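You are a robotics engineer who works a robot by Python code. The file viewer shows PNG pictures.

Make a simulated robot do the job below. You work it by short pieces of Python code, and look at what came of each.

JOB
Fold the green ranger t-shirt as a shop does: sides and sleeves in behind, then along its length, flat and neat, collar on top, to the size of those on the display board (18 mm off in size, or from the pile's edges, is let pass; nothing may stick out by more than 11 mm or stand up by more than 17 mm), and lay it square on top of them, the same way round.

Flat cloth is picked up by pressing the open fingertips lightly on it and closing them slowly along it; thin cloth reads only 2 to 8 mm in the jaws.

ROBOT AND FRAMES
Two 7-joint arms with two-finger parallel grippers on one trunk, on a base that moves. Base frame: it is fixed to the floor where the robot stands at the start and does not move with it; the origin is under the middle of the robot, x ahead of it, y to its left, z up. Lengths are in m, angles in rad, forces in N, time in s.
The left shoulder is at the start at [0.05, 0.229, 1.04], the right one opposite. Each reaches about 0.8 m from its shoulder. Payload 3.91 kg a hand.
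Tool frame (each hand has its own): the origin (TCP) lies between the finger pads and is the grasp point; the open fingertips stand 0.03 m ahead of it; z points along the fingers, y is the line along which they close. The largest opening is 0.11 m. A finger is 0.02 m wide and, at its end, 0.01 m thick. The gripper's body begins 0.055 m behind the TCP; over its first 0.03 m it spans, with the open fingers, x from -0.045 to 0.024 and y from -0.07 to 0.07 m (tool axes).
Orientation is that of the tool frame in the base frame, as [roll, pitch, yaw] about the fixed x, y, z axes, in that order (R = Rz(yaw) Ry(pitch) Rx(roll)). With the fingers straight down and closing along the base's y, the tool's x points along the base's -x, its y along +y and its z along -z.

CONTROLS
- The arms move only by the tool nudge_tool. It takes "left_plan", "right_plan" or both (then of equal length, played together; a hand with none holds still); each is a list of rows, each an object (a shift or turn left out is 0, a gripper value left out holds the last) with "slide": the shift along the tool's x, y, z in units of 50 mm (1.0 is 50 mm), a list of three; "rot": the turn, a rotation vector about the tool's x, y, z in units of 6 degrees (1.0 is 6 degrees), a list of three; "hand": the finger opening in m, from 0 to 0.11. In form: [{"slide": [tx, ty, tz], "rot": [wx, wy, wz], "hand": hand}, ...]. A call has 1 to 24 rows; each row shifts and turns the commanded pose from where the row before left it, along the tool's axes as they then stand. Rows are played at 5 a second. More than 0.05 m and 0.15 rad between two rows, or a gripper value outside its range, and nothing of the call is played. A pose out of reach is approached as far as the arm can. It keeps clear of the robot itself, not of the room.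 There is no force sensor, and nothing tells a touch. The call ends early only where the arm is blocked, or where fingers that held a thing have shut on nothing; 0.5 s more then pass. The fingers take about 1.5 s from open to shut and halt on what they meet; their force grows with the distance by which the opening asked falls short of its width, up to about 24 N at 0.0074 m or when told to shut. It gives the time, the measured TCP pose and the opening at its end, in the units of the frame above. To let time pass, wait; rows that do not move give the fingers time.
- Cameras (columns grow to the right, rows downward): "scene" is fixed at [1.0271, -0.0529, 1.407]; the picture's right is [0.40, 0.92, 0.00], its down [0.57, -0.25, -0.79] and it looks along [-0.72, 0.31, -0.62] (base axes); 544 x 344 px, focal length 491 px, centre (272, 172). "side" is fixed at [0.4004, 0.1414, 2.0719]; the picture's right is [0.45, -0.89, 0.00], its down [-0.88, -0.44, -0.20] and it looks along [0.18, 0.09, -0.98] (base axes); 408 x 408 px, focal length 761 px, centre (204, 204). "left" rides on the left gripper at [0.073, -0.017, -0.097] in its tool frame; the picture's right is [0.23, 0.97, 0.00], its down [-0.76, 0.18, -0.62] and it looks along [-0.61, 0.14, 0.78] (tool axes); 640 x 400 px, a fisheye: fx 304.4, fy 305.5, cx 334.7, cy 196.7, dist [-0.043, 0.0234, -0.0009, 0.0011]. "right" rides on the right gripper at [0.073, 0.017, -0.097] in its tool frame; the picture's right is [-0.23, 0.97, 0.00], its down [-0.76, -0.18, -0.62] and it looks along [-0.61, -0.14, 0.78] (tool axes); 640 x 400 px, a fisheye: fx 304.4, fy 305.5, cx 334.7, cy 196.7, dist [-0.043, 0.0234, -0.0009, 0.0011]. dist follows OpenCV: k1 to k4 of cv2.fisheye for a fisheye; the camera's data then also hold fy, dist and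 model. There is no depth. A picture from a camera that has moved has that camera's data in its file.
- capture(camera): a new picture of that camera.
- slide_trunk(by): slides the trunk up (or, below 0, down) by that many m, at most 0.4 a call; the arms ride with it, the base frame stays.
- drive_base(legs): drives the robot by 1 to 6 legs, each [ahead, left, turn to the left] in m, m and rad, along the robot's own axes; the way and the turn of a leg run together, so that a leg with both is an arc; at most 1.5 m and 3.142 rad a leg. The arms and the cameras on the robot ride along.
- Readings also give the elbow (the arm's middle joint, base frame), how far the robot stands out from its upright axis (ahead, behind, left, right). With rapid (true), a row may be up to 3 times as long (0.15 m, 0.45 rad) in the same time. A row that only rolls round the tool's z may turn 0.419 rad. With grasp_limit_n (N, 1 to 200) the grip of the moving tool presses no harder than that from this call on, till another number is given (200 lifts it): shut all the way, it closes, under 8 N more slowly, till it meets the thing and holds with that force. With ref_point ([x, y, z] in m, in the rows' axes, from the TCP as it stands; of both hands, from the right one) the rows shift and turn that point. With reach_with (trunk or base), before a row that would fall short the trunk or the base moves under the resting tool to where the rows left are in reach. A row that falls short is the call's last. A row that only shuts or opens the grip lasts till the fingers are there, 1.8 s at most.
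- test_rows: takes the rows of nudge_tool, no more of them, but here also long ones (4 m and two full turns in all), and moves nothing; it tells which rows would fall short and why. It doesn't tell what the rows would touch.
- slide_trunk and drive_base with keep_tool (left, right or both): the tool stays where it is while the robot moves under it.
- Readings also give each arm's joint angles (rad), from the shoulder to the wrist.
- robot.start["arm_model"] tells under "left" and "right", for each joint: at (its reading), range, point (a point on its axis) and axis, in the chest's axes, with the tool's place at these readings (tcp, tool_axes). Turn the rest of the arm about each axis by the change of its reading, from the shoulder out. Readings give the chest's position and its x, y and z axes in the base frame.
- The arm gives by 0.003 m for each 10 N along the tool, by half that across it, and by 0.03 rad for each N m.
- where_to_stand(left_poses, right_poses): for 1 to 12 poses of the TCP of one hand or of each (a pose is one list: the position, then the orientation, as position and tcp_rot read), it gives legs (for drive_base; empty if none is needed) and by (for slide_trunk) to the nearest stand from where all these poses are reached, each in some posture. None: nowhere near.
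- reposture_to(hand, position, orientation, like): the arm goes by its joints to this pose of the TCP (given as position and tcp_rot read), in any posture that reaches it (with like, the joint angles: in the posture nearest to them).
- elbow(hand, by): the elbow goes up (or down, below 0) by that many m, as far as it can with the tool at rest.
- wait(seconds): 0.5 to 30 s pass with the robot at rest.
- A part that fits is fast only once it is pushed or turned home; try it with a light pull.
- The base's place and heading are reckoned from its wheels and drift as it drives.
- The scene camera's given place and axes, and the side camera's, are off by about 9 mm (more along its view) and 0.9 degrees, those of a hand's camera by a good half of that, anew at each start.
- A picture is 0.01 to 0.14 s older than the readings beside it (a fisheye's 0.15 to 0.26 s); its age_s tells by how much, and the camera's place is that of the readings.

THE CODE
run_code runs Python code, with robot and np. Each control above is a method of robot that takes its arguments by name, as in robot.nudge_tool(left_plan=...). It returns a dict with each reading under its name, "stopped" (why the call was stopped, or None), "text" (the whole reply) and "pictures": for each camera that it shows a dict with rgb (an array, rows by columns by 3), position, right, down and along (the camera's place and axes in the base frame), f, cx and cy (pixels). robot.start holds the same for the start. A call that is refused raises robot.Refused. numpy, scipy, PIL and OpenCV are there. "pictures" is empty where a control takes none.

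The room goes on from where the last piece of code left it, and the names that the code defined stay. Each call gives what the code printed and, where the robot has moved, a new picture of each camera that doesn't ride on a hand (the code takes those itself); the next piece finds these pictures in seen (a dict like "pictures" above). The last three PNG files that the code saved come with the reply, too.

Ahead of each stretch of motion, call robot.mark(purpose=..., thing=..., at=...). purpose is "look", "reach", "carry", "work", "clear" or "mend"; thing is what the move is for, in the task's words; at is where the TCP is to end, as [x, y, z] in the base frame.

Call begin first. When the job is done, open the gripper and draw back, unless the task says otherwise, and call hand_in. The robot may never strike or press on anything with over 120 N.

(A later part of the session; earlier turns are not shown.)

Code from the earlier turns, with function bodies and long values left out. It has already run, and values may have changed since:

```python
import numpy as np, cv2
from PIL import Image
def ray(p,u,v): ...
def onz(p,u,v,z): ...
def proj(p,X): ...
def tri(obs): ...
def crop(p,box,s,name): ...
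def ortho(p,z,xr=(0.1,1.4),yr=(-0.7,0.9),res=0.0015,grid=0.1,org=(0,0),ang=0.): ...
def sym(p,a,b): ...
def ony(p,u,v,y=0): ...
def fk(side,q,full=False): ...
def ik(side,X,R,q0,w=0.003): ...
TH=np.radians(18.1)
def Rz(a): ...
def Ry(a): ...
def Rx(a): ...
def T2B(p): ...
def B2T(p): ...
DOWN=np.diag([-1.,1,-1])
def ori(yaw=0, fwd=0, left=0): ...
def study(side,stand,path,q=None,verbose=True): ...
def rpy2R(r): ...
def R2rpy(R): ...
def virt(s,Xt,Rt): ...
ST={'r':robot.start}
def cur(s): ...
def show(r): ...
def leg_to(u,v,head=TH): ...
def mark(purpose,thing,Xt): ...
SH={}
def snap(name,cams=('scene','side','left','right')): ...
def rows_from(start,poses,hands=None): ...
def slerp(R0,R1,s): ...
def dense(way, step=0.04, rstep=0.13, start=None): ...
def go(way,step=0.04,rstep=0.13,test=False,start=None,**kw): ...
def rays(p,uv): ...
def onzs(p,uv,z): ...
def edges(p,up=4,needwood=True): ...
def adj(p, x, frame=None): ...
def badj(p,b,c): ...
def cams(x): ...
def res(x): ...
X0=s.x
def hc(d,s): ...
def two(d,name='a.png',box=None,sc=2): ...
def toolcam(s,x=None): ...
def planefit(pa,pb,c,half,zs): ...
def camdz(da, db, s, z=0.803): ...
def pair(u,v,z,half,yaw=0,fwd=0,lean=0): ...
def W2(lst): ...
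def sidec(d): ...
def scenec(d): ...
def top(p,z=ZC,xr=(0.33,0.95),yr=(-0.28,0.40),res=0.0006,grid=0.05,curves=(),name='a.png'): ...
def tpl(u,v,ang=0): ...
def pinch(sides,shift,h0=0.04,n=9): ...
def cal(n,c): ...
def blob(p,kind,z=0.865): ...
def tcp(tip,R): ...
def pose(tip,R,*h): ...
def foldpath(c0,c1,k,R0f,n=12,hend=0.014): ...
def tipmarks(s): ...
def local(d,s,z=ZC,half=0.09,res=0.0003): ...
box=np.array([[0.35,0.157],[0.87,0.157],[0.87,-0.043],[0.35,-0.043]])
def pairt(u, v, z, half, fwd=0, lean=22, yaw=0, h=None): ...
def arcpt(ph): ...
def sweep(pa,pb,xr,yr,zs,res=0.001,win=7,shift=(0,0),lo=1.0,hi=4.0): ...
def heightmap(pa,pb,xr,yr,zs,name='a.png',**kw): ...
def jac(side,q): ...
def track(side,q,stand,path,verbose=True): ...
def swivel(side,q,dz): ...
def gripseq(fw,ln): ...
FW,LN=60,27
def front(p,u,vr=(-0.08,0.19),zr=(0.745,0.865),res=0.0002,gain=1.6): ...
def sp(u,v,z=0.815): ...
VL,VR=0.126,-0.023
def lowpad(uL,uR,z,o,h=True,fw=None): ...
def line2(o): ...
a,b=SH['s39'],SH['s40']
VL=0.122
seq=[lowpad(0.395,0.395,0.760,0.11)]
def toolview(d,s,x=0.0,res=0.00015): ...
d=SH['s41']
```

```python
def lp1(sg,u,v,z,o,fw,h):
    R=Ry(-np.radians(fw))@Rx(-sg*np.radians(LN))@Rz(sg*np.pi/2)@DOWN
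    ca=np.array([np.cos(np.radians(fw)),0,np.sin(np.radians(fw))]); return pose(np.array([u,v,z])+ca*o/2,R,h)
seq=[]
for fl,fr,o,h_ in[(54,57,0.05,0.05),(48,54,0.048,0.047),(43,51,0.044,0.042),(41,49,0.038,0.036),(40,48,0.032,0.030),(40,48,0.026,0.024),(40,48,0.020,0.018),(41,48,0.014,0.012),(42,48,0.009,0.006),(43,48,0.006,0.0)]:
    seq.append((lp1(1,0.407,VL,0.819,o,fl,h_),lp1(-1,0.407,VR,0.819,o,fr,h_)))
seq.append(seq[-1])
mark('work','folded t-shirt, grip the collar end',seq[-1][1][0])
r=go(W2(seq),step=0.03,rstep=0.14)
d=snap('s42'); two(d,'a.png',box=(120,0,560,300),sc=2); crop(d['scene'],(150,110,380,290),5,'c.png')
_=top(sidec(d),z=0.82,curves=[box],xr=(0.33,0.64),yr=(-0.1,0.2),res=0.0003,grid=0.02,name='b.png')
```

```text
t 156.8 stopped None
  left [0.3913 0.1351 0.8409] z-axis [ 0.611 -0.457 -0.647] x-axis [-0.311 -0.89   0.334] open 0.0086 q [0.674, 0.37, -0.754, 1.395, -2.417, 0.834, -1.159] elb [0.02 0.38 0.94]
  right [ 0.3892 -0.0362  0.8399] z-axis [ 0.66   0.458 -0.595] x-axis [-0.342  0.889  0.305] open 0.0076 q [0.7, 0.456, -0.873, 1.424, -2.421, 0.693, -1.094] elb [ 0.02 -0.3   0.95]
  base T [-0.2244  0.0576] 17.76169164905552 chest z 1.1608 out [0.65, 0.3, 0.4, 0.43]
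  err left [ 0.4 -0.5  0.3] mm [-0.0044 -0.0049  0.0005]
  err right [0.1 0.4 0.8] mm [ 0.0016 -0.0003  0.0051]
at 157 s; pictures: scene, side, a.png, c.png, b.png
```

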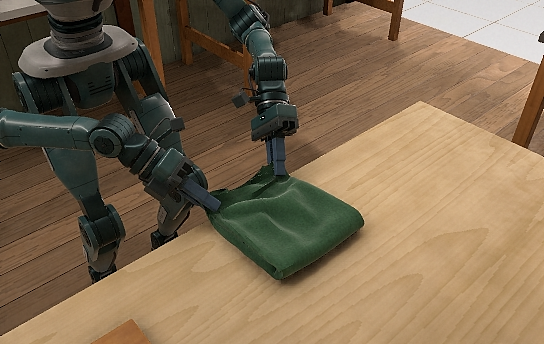

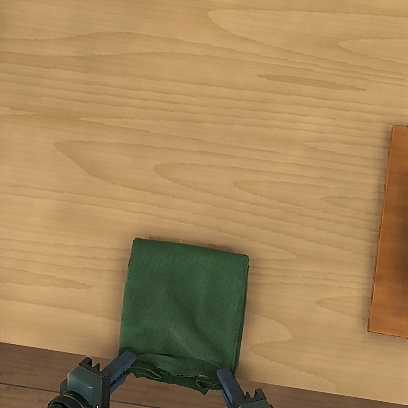

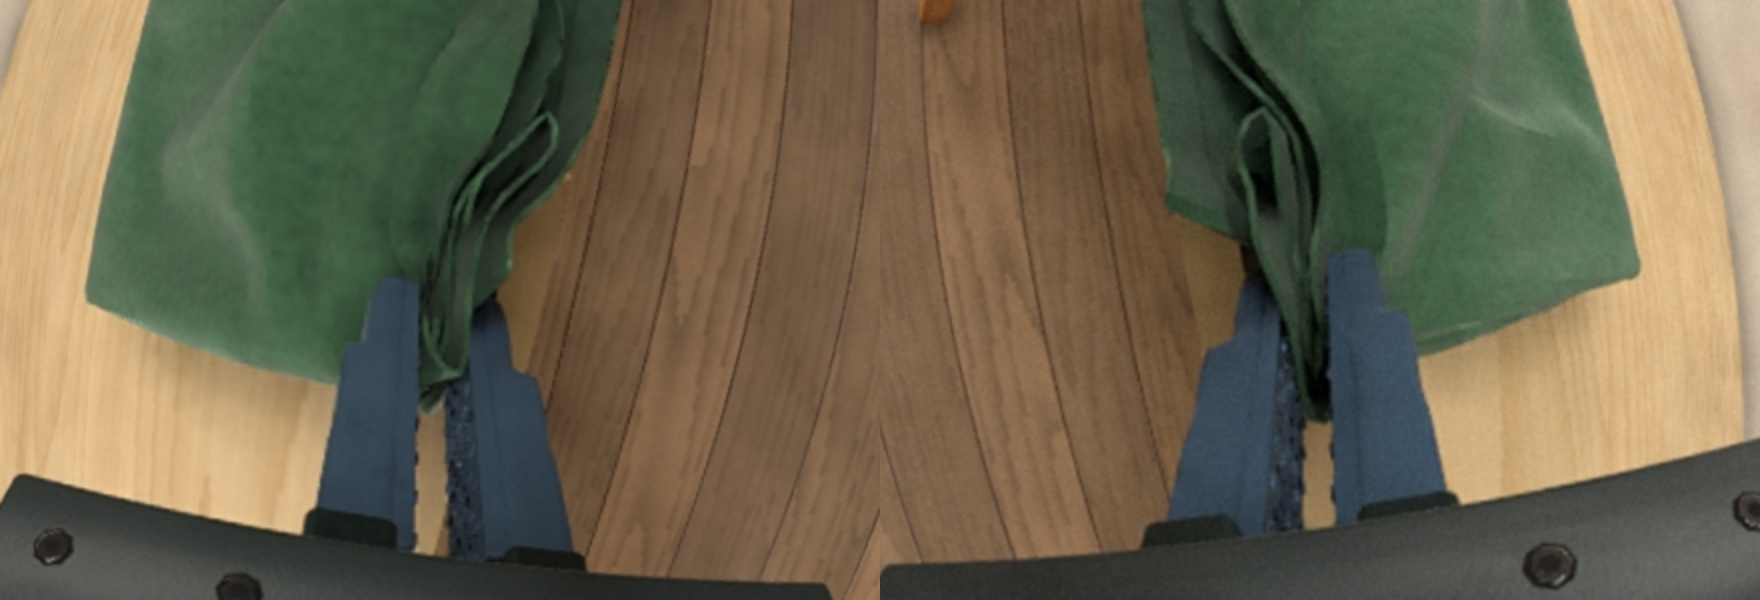

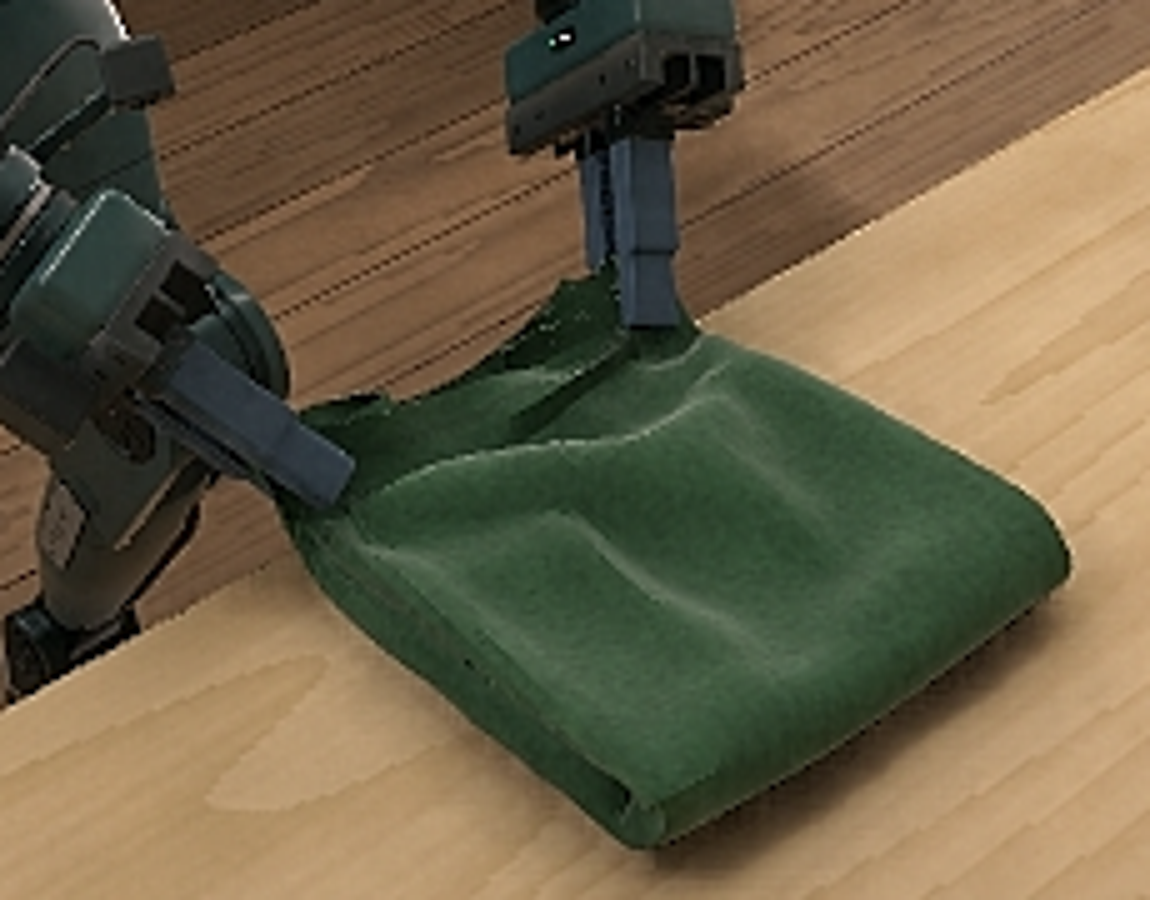

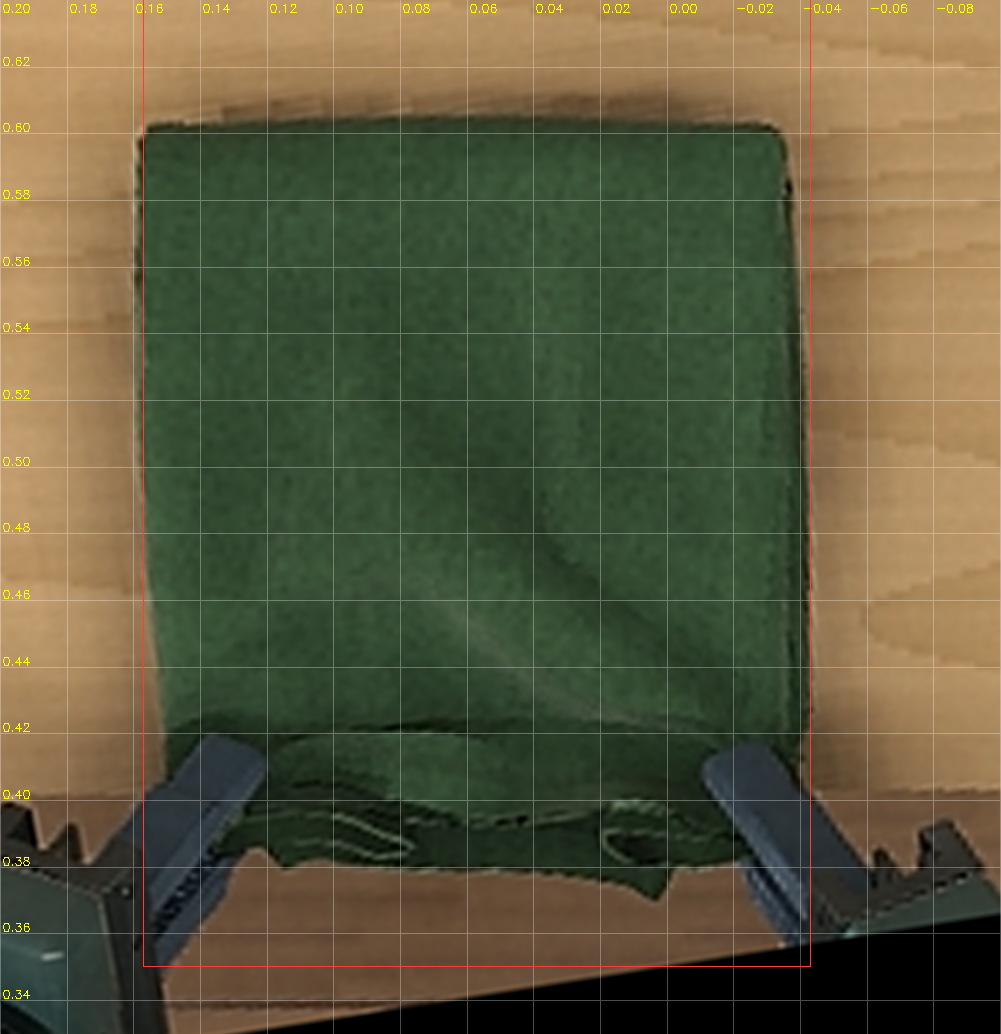

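```python
VC=0.0495; HF=0.0728
seq=[pairt(0.413,VC,0.845,HF,48,LN),pairt(0.43,VC,0.90,HF,46,LN),pairt(0.445,VC,0.96,HF,34,LN),pairt(0.45,VC,1.01,HF,22,LN),pairt(0.44,VC,1.06,HF,16,LN),pairt(0.43,VC,1.125,HF,14,LN)]
r=go(W2(seq),test=True)
assert 'every row' in r['text']
mark('carry','folded t-shirt',(0.585,-0.48,1.15))
r=go(W2(seq),step=[0.009,0.015,0.016,0.013,0.013,0.02])
d=snap('s43'); two(d,'a.png',sc=1.4); crop(d['scene'],(130,0,380,250),4,'c.png')
```

```text
11 rows; every row is in reach
t 163.8 stopped None
  left [0.4229 0.1356 1.1524] z-axis [ 0.216 -0.449 -0.867] x-axis [-0.111 -0.894  0.435] open 0.0083 q [1.55, 0.134, -0.674, 0.775, -1.976, 1.71, -1.1] elb [0.14 0.31 1.17]
  right [ 0.4243 -0.0374  1.1507] z-axis [ 0.217  0.454 -0.864] x-axis [-0.108  0.891  0.441] open 0.0076 q [1.58, 0.18, -0.792, 0.764, -1.848, 1.663, -1.108] elb [ 0.13 -0.22  1.18]
  base T [-0.2244  0.0576] 17.76169164905552 chest z 1.1603 out [0.69, 0.3, 0.33, 0.34]
  err left [-0.7 -0.3  1.5] mm [ 0.006  -0.0014 -0.0011]
  err right [ 0.8 -0.4 -0.2] mm [ 0.0009 -0.0006 -0.0027]
at 167 s; pictures: scene, side, a.png, c.png
```

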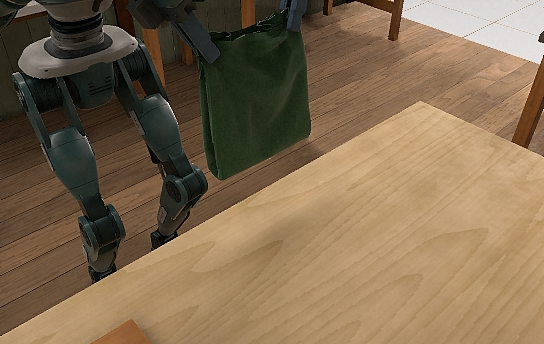

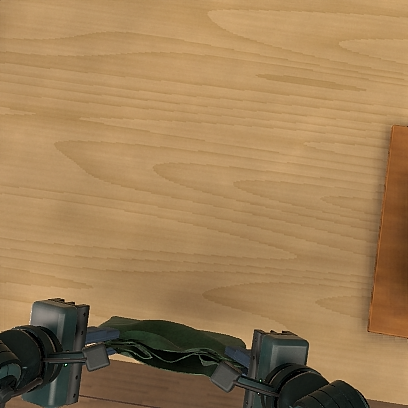

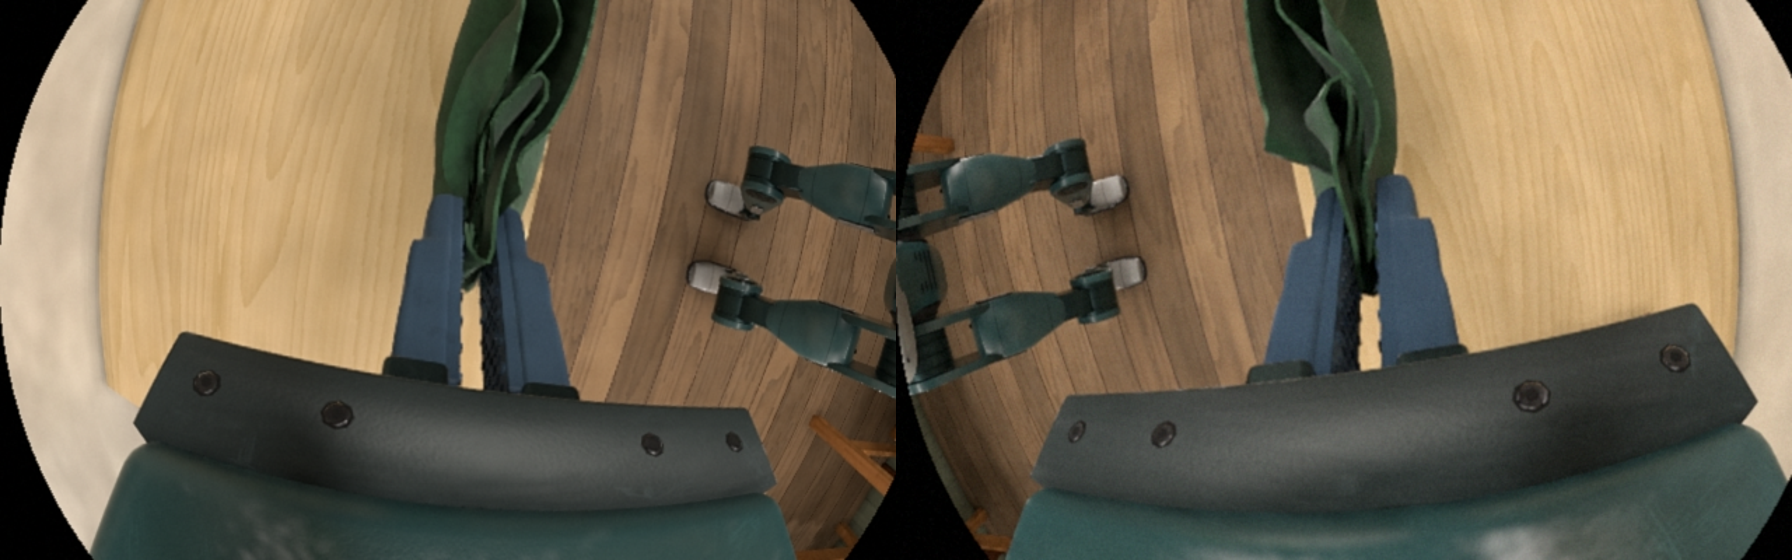

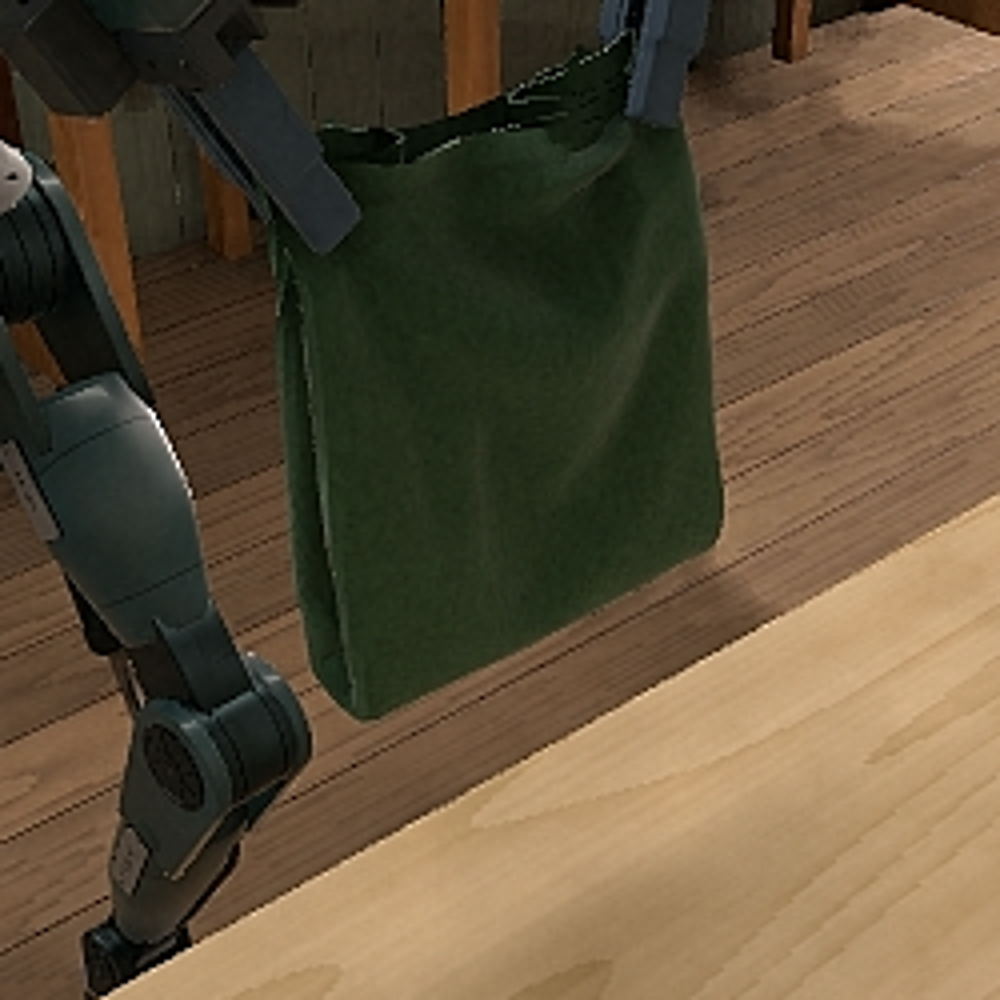

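```python
def onu(p,x,y,u):
    c=B2T(p['position']); r_=B2T(ray(p,x,y)); return c+r_*(u-c[0])/r_[0]
d=SH['s43']; p=scenec(d)
for n,x,y,u in[('tipR',341,238,0.445),('tipL',655,124,0.445),('botR far',360,716,0.448),('botL far',720,535,0.448),('botR near',315,672,0.418)]:
    print(n,onu(p,130+x/4,y/4,u))
for s in('left','right'):
    X,R=cur(s); print(s,[X+R@[0,sg*0.014,0.03] for sg in(-1,1)])
print('bottom in side view',[B2T(onz(sidec(d),x,y,0.94)) for x,y in[(112,317),(243,338)]])
b=B2T([*ST['r']['robot x, y, heading'][:2],0])
r=robot.drive_base(legs=[leg_to(b[0]+0.10,b[1]-0.447,TH)]); show(r)
d=snap('s44'); two(d,'a.png',sc=1.4)
```

```text
tipR [ 0.445  -0.0209  1.126 ]
tipL [0.445  0.1258 1.1277]
botR far [ 0.448  -0.0309  0.925 ]
botL far [0.448  0.1714 0.9238]
botR near [ 0.418 -0.031  0.93 ]
left [array([0.4429, 0.1221, 1.1298]), array([0.4158, 0.1222, 1.123 ])]
right [array([ 0.4172, -0.0237,  1.1214]), array([ 0.4444, -0.0238,  1.1282])]
bottom in side view [array([0.4641, 0.1555, 0.94  ]), array([ 0.4639, -0.0392,  0.94  ])]
t 174.9 stopped None
  left [ 0.5241 -0.311   1.1521] z-axis [ 0.217 -0.45  -0.866] x-axis [-0.11  -0.893  0.437] open 0.0083 q [1.55, 0.134, -0.674, 0.773, -1.977, 1.709, -1.101] elb [ 0.24 -0.13  1.17]
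  right [ 0.5256 -0.4834  1.1506] z-axis [ 0.217  0.454 -0.864] x-axis [-0.109  0.891  0.441] open 0.0076 q [1.58, 0.18, -0.792, 0.764, -1.848, 1.663, -1.108] elb [ 0.23 -0.66  1.18]
  base T [-0.1254 -0.3914] 17.76169164905552 chest z 1.1601 out [0.69, 0.3, 0.33, 0.34]
at 175 s; pictures: scene, side, a.png
```

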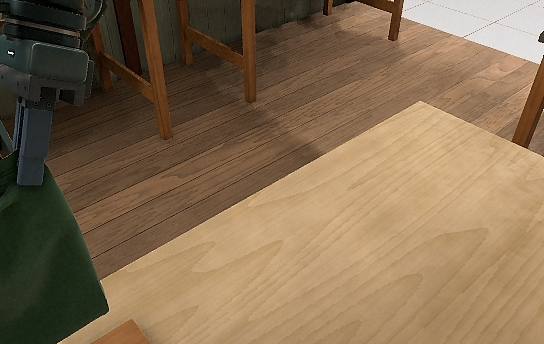

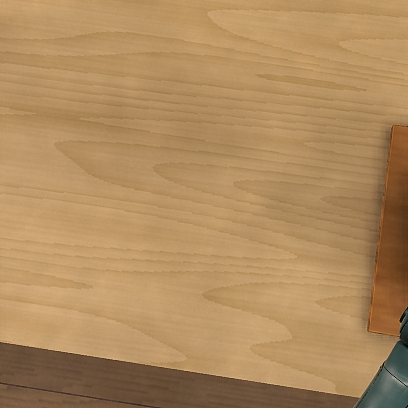

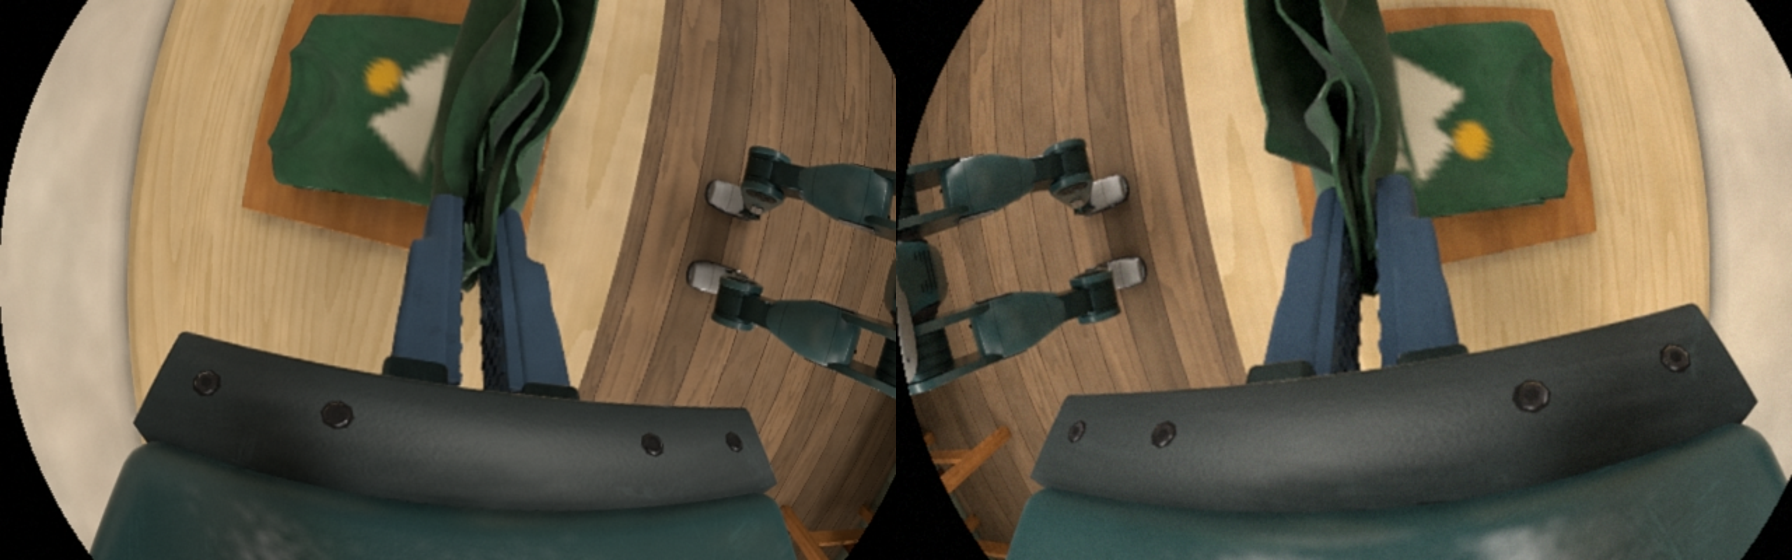

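```python
r=robot.drive_base(legs=[leg_to(0.21,-0.396,TH)],keep_tool='both'); show(r); print(r['text'][:200] if r['stopped'] else '')
d=snap('s45')
pile=np.array([[0.568,-0.299],[0.807,-0.299],[0.807,-0.498],[0.568,-0.498]])
def piletop(d,z=0.868,xr=(0.52,0.89),yr=(-0.58,-0.22),res=0.0005,name='a.png',curves=None):
    ims=[top(hc(d,s),z=z,xr=xr,yr=yr,res=res,grid=0.02,curves=[pile] if curves is None else curves,name=None) for s in('left','right')]
    Image.fromarray(np.hstack(ims)).save(name)
piletop(d); two(d,'b.png',sc=1.4)
```

```text
t 182.5 stopped None
  left [ 0.527  -0.3114  1.1516] z-axis [ 0.217 -0.448 -0.867] x-axis [-0.11  -0.894  0.434] open 0.0083 q [1.244, 0.44, -0.51, 2.332, -1.497, 2.014, 0.059] elb [ 0.54 -0.04  1.08]
  right [ 0.5279 -0.4839  1.1509] z-axis [ 0.215  0.455 -0.864] x-axis [-0.113  0.89   0.441] open 0.0076 q [1.286, 0.552, -0.565, 2.337, -1.45, 1.904, 0.028] elb [ 0.53 -0.78  1.1 ]
  base T [ 0.2152 -0.3949] 18.105466326134014 chest z 1.16 out [0.39, 0.3, 0.42, 0.45]
at 183 s; pictures: scene, side, a.png, b.png
```

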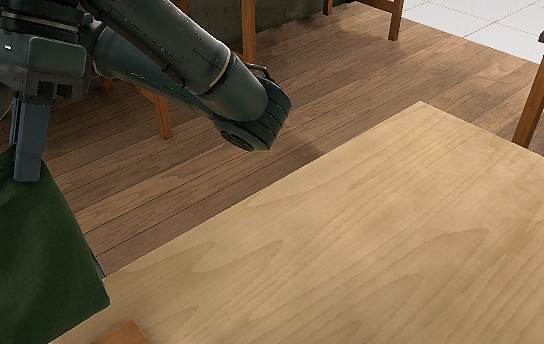

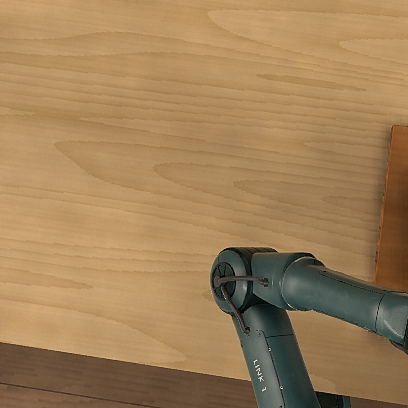

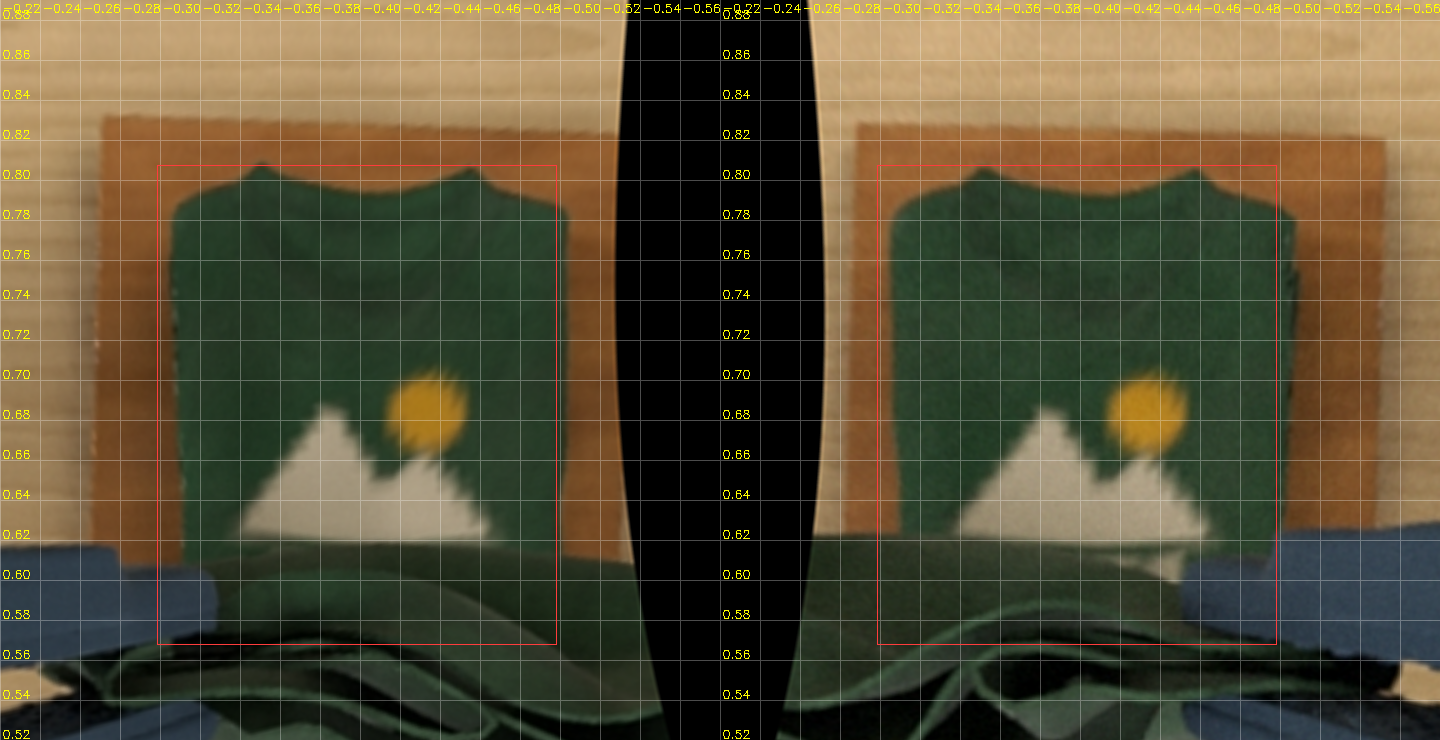

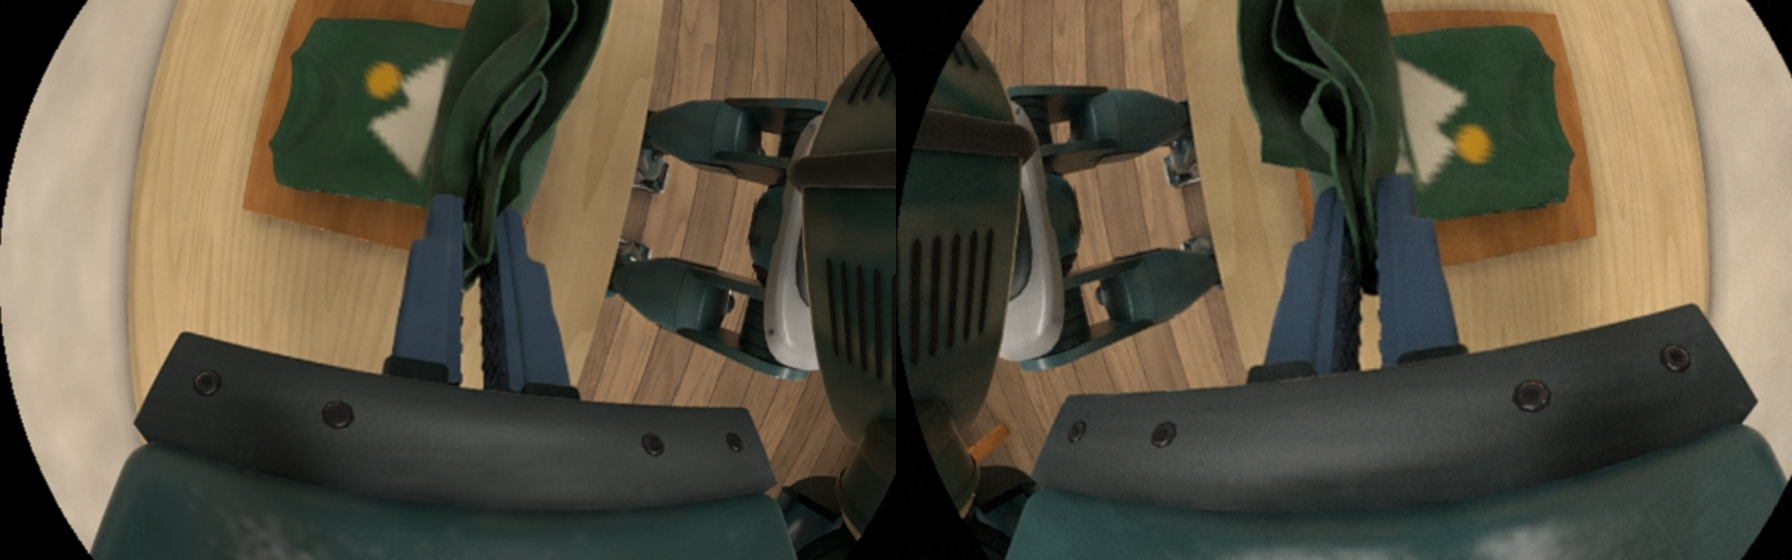

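```python
VP=-0.409; YW=-0.7
def lay(u,z,fw,h=None,dv=0): return pairt(u,VP+dv-np.radians(-YW)*(u-0.68),z,HF,fw,LN,YW,h)
seq=[lay(0.555,1.10,10),lay(0.566,1.066,4),lay(0.598,1.061,0),lay(0.63,1.051,-5),lay(0.66,1.036,-10),lay(0.685,1.016,-14),lay(0.708,0.992,-18)]
rest=[lay(0.726,0.968,-20),lay(0.741,0.942,-20),lay(0.751,0.915,-19),lay(0.760,0.884,-17),lay(0.775,0.886,-10),lay(0.83,0.886,8)]
r=go(W2(seq+rest),test=True)
assert 'every row' in r['text']
mark('carry','folded t-shirt',rest[3][1][0])
r=go(W2(seq),step=[0.013,0.009,0.011,0.011,0.011,0.011,0.011])
d=snap('s46'); pile=np.array([[0.568,-0.307],[0.807,-0.307],[0.807,-0.503],[0.568,-0.503]]); piletop(d,xr=(0.48,0.85)); two(d,'b.png',sc=1.4)
```

```text
15 rows; every row is in reach
t 189.8 stopped None
  left [ 0.7162 -0.324   1.0177] z-axis [-0.283 -0.447 -0.849] x-axis [ 0.128 -0.894  0.429] open 0.0083 q [1.274, 0.398, -0.991, 1.29, -1.422, 1.772, -0.618] elb [ 0.55 -0.06  1.09]
  right [ 0.7157 -0.4967  1.0168] z-axis [-0.268  0.461 -0.846] x-axis [0.155 0.887 0.434] open 0.0076 q [1.232, 0.469, -0.932, 1.335, -1.433, 1.799, -0.62] elb [ 0.54 -0.75  1.08]
  base T [ 0.2151 -0.3949] 18.105466326134014 chest z 1.1604 out [0.61, 0.3, 0.41, 0.43]
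  err left [-1.1 -1.   0.3] mm [ 0.0033  0.0013 -0.0025]
  err right [ 0.5 -0.9 -0.6] mm [ 0.0026  0.0004 -0.0039]
at 190 s; pictures: scene, side, a.png, b.png
```

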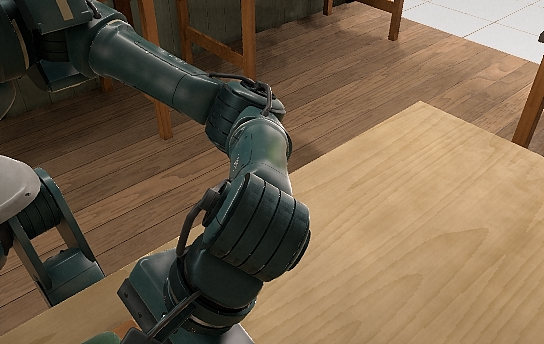

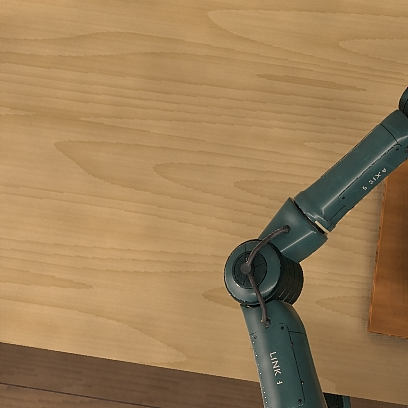

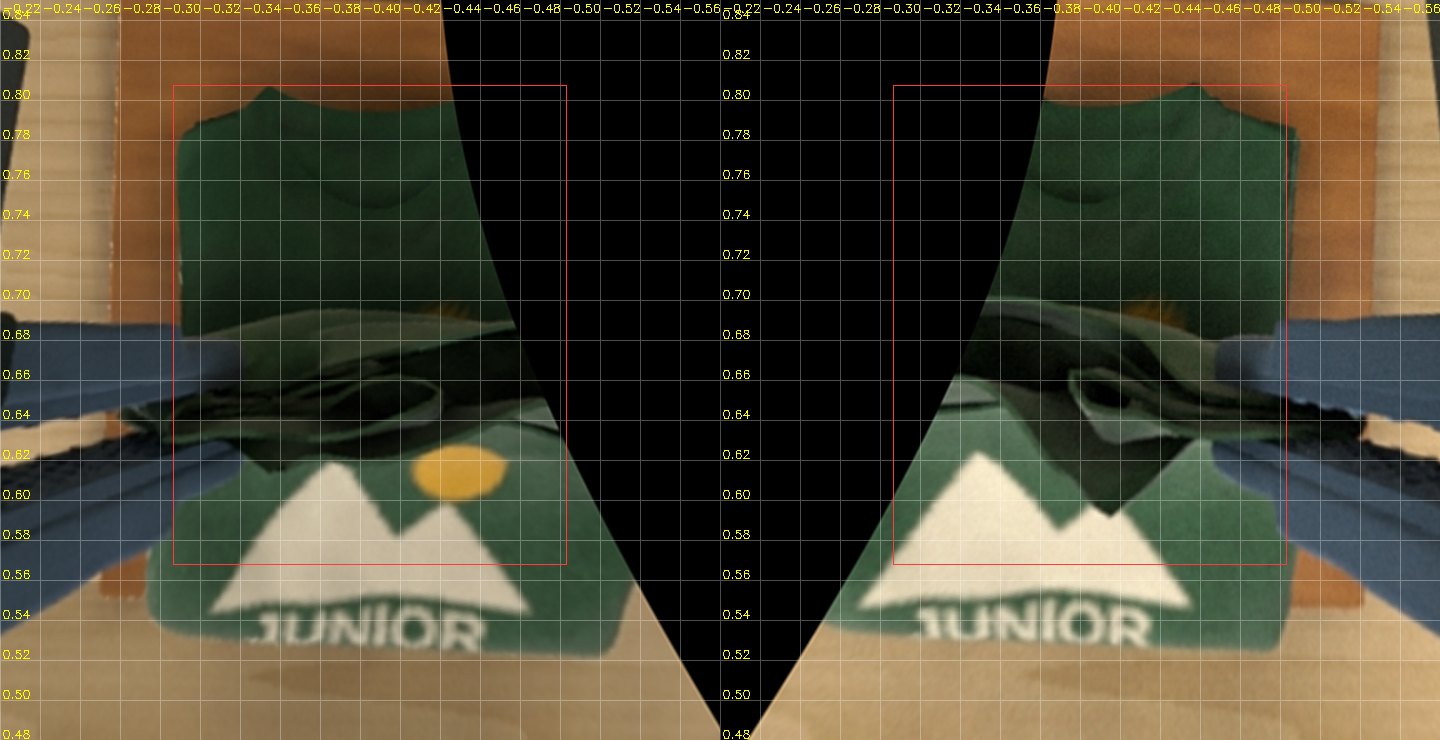

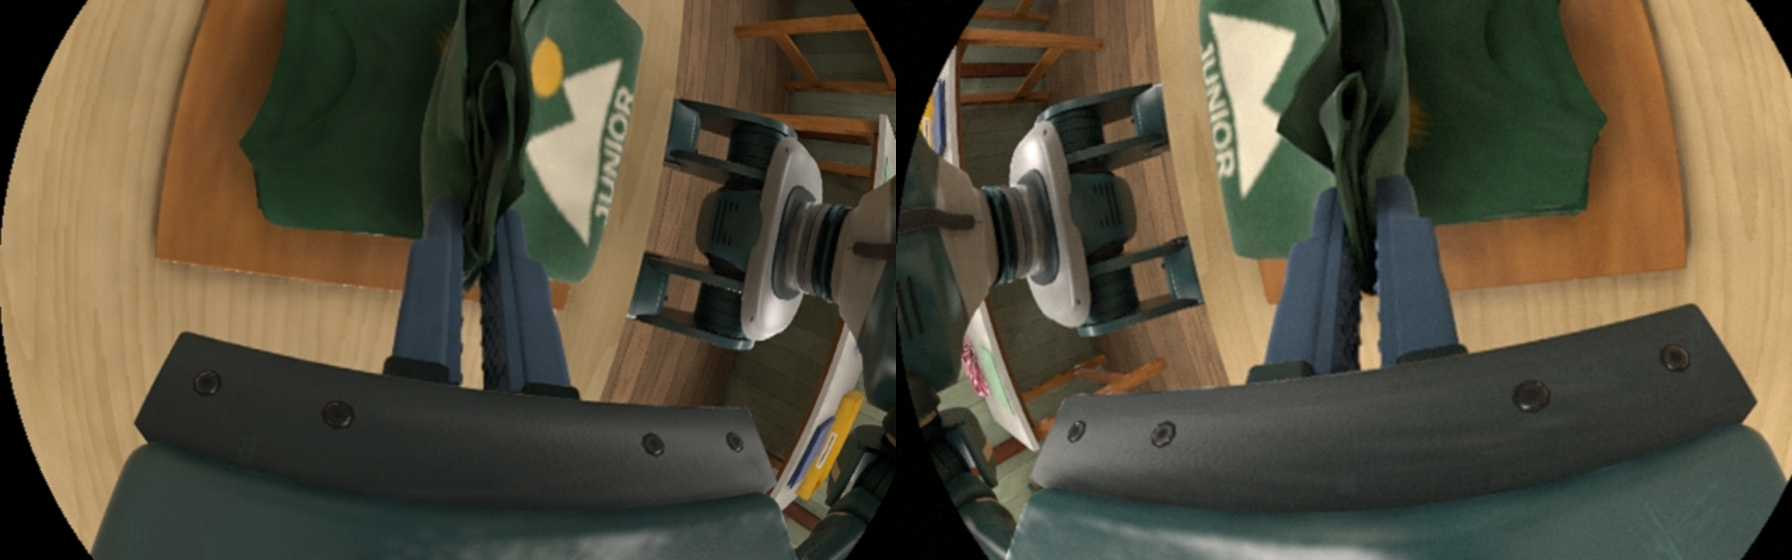

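```python
def o2p(p,x,y,z=0.868,xr=(0.48,0.85),yr=(-0.58,-0.22),res=0.0005,off=0):
    return proj(p,T2B((xr[1]-y*res,yr[1]-(x-off)*res,z)))
d=SH['s46']; pl,pr=hc(d,'left'),hc(d,'right')
for n,a,b in[('mtL',(209,612),(857,609)),('mtR',(531,612),(1192,608)),('valley',(399,535),(1060,531)),('peak',(333,461),(979,450)),('cornerR',(610,654),(1277,649)),('edge mid',(380,646),(1040,640))]:
    X,e=tri([(pl,*o2p(pl,*a)),(pr,*o2p(pr,*b,off=720))]); print(n,B2T(X),e)
piletop(d,z=0.893,xr=(0.48,0.70),curves=[pile])
```

```text
mtL [ 0.5925 -0.3293  0.9228] [array([-0.4, -0.1]), array([-0.4,  0.1])]
mtR [ 0.5862 -0.4601  0.9154] [array([-0.5, -0.1]), array([-0.6,  0.1])]
valley [ 0.6175 -0.4063  0.9152] [array([-0.6, -0.1]), array([-0.6,  0.1])]
peak [ 0.6546 -0.3779  0.9248] [array([-2. , -0.5]), array([-2. ,  0.3])]
cornerR [ 0.5654 -0.4951  0.9112] [array([-0.7, -0.1]), array([-0.7,  0.2])]
edge mid [ 0.5733 -0.3983  0.9159] [array([-0.9, -0.2]), array([-0.9,  0.2])]
at 190 s; pictures: a.png
```

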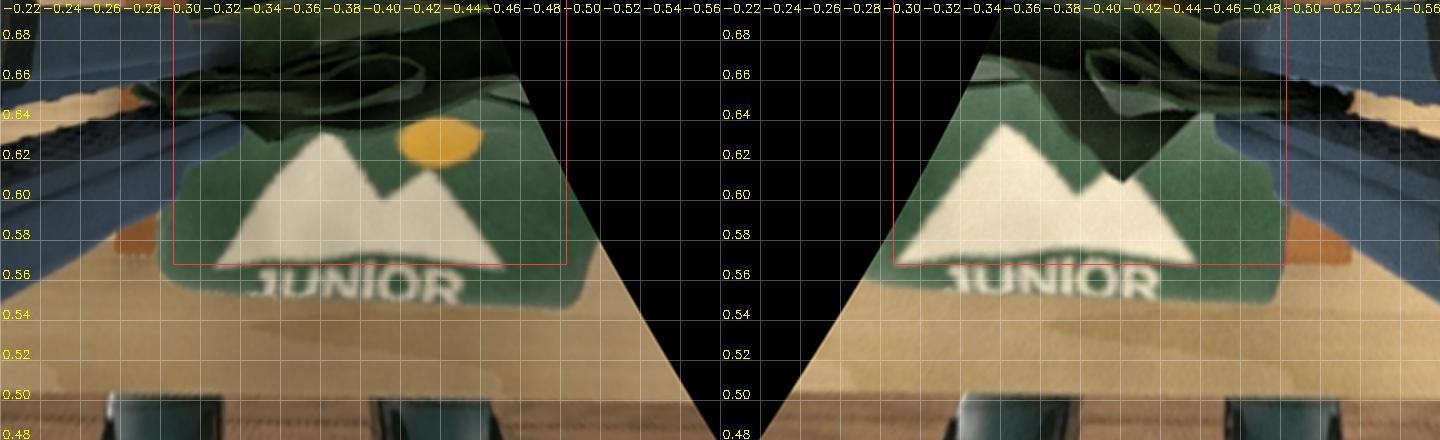

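```python
rest=[lay(0.727,0.968,-21),lay(0.743,0.942,-22),lay(0.755,0.916,-22),lay(0.762,0.896,-21)]
r=go(W2(rest),test=True)
assert 'every row' in r['text']
r=go(W2(rest),step=0.009)
d=snap('s47'); piletop(d,z=0.895,xr=(0.50,0.87)); two(d,'b.png',sc=1.4)
```

```text
4 rows; every row is in reach
t 194.0 stopped None
  left [ 0.7721 -0.3234  0.9238] z-axis [-0.327 -0.457 -0.827] x-axis [ 0.151 -0.889  0.432] open 0.0079 q [1.253, 0.209, -1.075, 0.766, -1.496, 1.705, -0.977] elb [ 0.56 -0.12  1.07]
  right [ 0.7704 -0.4964  0.9224] z-axis [-0.312  0.461 -0.831] x-axis [0.176 0.887 0.426] open 0.0079 q [1.218, 0.29, -1.026, 0.843, -1.524, 1.726, -0.958] elb [ 0.55 -0.7   1.07]
  base T [ 0.2151 -0.3949] 18.105466326134014 chest z 1.1606 out [0.67, 0.3, 0.35, 0.38]
  err left [-0.5  0.3  2.8] mm [-0.0098  0.0018 -0.0021]
  err right [-0.1  0.1  1.4] mm [ 0.0022 -0.0006 -0.003 ]
at 194 s; pictures: scene, side, a.png, b.png
```

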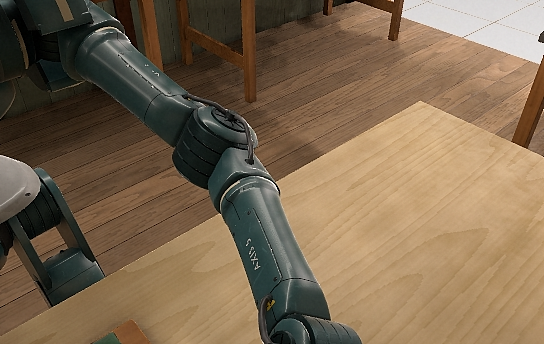

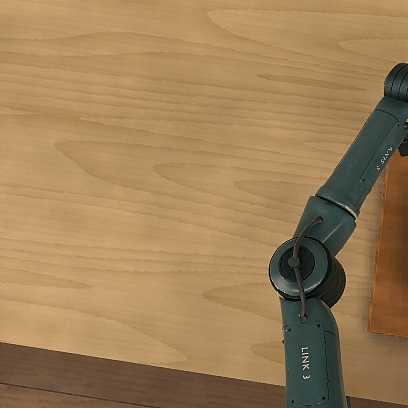

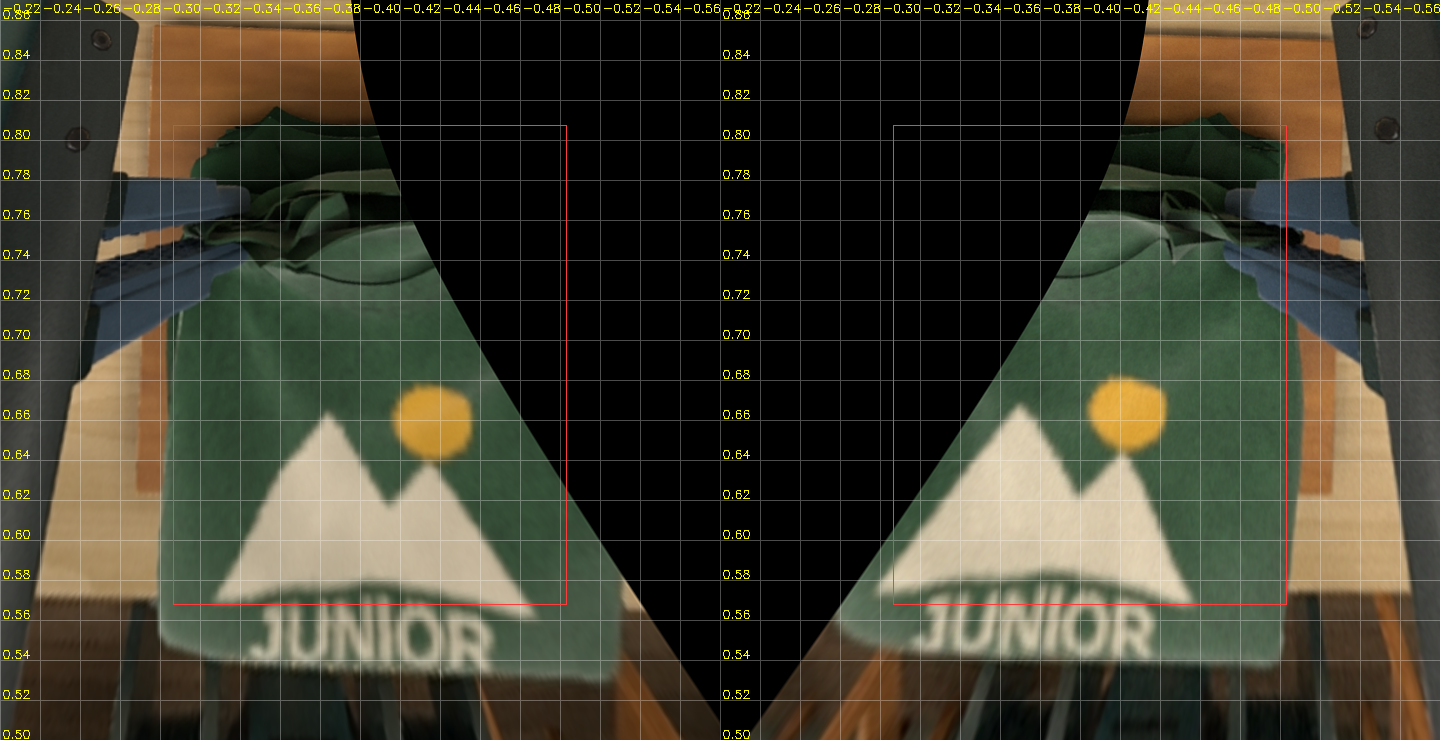

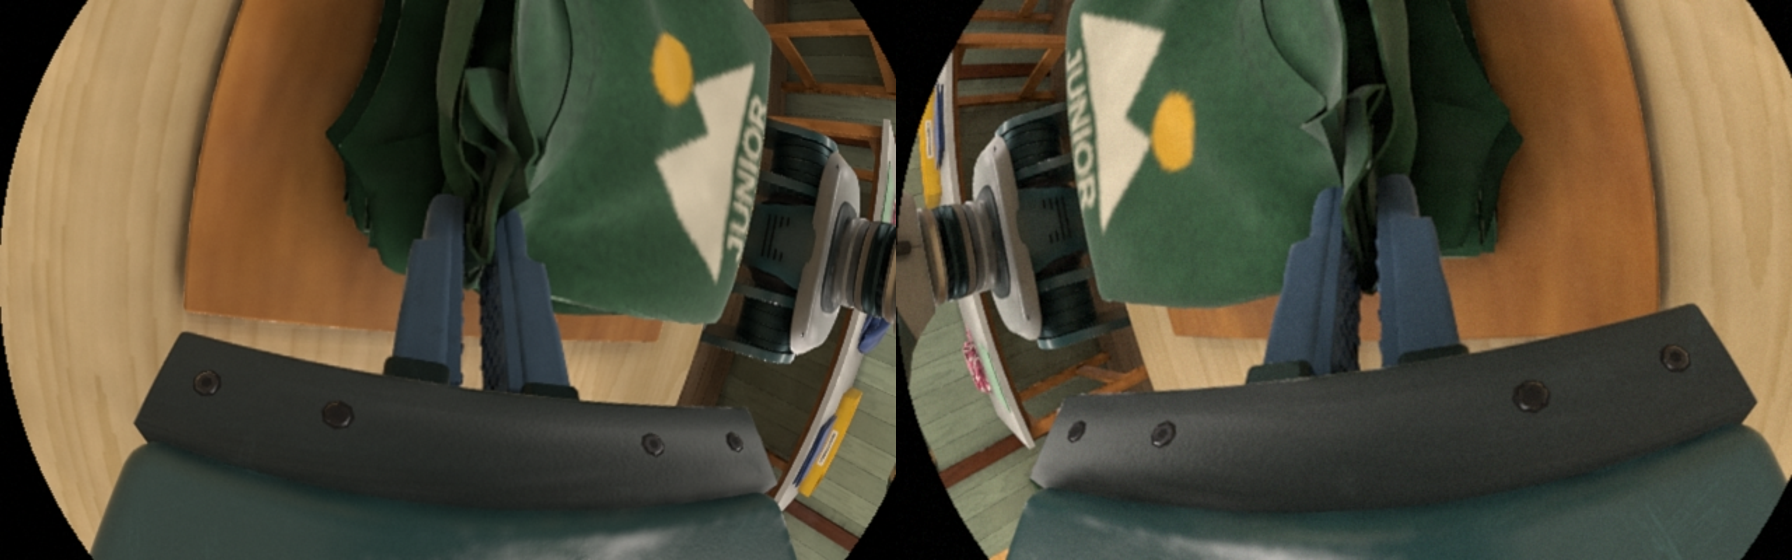

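```python
d=SH['s47']; pl,pr=hc(d,'left'),hc(d,'right'); kw=dict(z=0.895,xr=(0.50,0.87))
for n,a,b in[('mtL',(213,601),(875,598)),('mtR',(538,619),(1193,604)),('valley',(389,507),(1080,497)),('peak',(328,412),(1020,404)),('peak2',(429,462),(1124,453)),('sun',(433,423),(1127,414)),('cornerR',(613,679),(1280,663)),('cornerL',(165,645),(840,625)),('J',(252,655),(915,645)),('R',(490,668),(1150,657)),('neckline',(372,284),(1068,276))]:
    X,e=tri([(pl,*o2p(pl,*a,**kw)),(pr,*o2p(pr,*b,off=720,**kw))]); print(n,B2T(X),e)
# the pile's own collar points, from this and the last view
print('pile neckL',B2T(tri([(pl,*o2p(pl,276,107,**kw)),(hc(SH['s46'],'left'),*o2p(hc(SH['s46'],'left'),268,87)),(hc(SH['s45'],'left'),*o2p(hc(SH['s45'],'left'),262,162,xr=(0.52,0.89)))])[0]))
print('pile neckR',B2T(tri([(pr,*o2p(pr,1217,113,off=720,**kw)),(hc(SH['s46'],'right'),*o2p(hc(SH['s46'],'right'),1196,82,off=720)),(hc(SH['s45'],'right'),*o2p(hc(SH['s45'],'right'),1197,169,off=720,xr=(0.52,0.89)))])[0]))
crop(d['scene'],(60,300,180,344),10,'a.png'); two(d,'b.png',box=(200,0,480,240),sc=3)
```

```text
mtL [ 0.6164 -0.3299  0.9186] [array([-0.6, -0.2]), array([-0.6,  0.1])]
mtR [ 0.6154 -0.4606  0.9206] [array([-1.9, -0.4]), array([-2. ,  0.6])]
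valley [ 0.6399 -0.4073  0.9082] [array([-1.7, -0.4]), array([-1.7,  0.4])]
peak [ 0.682  -0.3801  0.908 ] [array([-1.8, -0.4]), array([-1.8,  0.3])]
peak2 [ 0.6573 -0.4265  0.9063] [array([-1.7, -0.4]), array([-1.8,  0.4])]
sun [ 0.6757 -0.428   0.9067] [array([-1.9, -0.4]), array([-2. ,  0.5])]
cornerR [ 0.5811 -0.4967  0.916 ] [array([-1.7, -0.3]), array([-1.7,  0.6])]
cornerL [ 0.5971 -0.3099  0.9164] [array([-2.2, -0.7]), array([-2.2,  0.3])]
J [ 0.5963 -0.346   0.9189] [array([-1.3, -0.4]), array([-1.3,  0.2])]
R [ 0.592  -0.4428  0.9193] [array([-1.4, -0.3]), array([-1.4,  0.4])]
neckline [ 0.7384 -0.4007  0.9062] [array([-2.6, -0.6]), array([-2.7,  0.5])]
pile neckL [ 0.8102 -0.3553  0.8651]
pile neckR [ 0.8103 -0.4606  0.8611]
at 194 s; pictures: a.png, b.png
```

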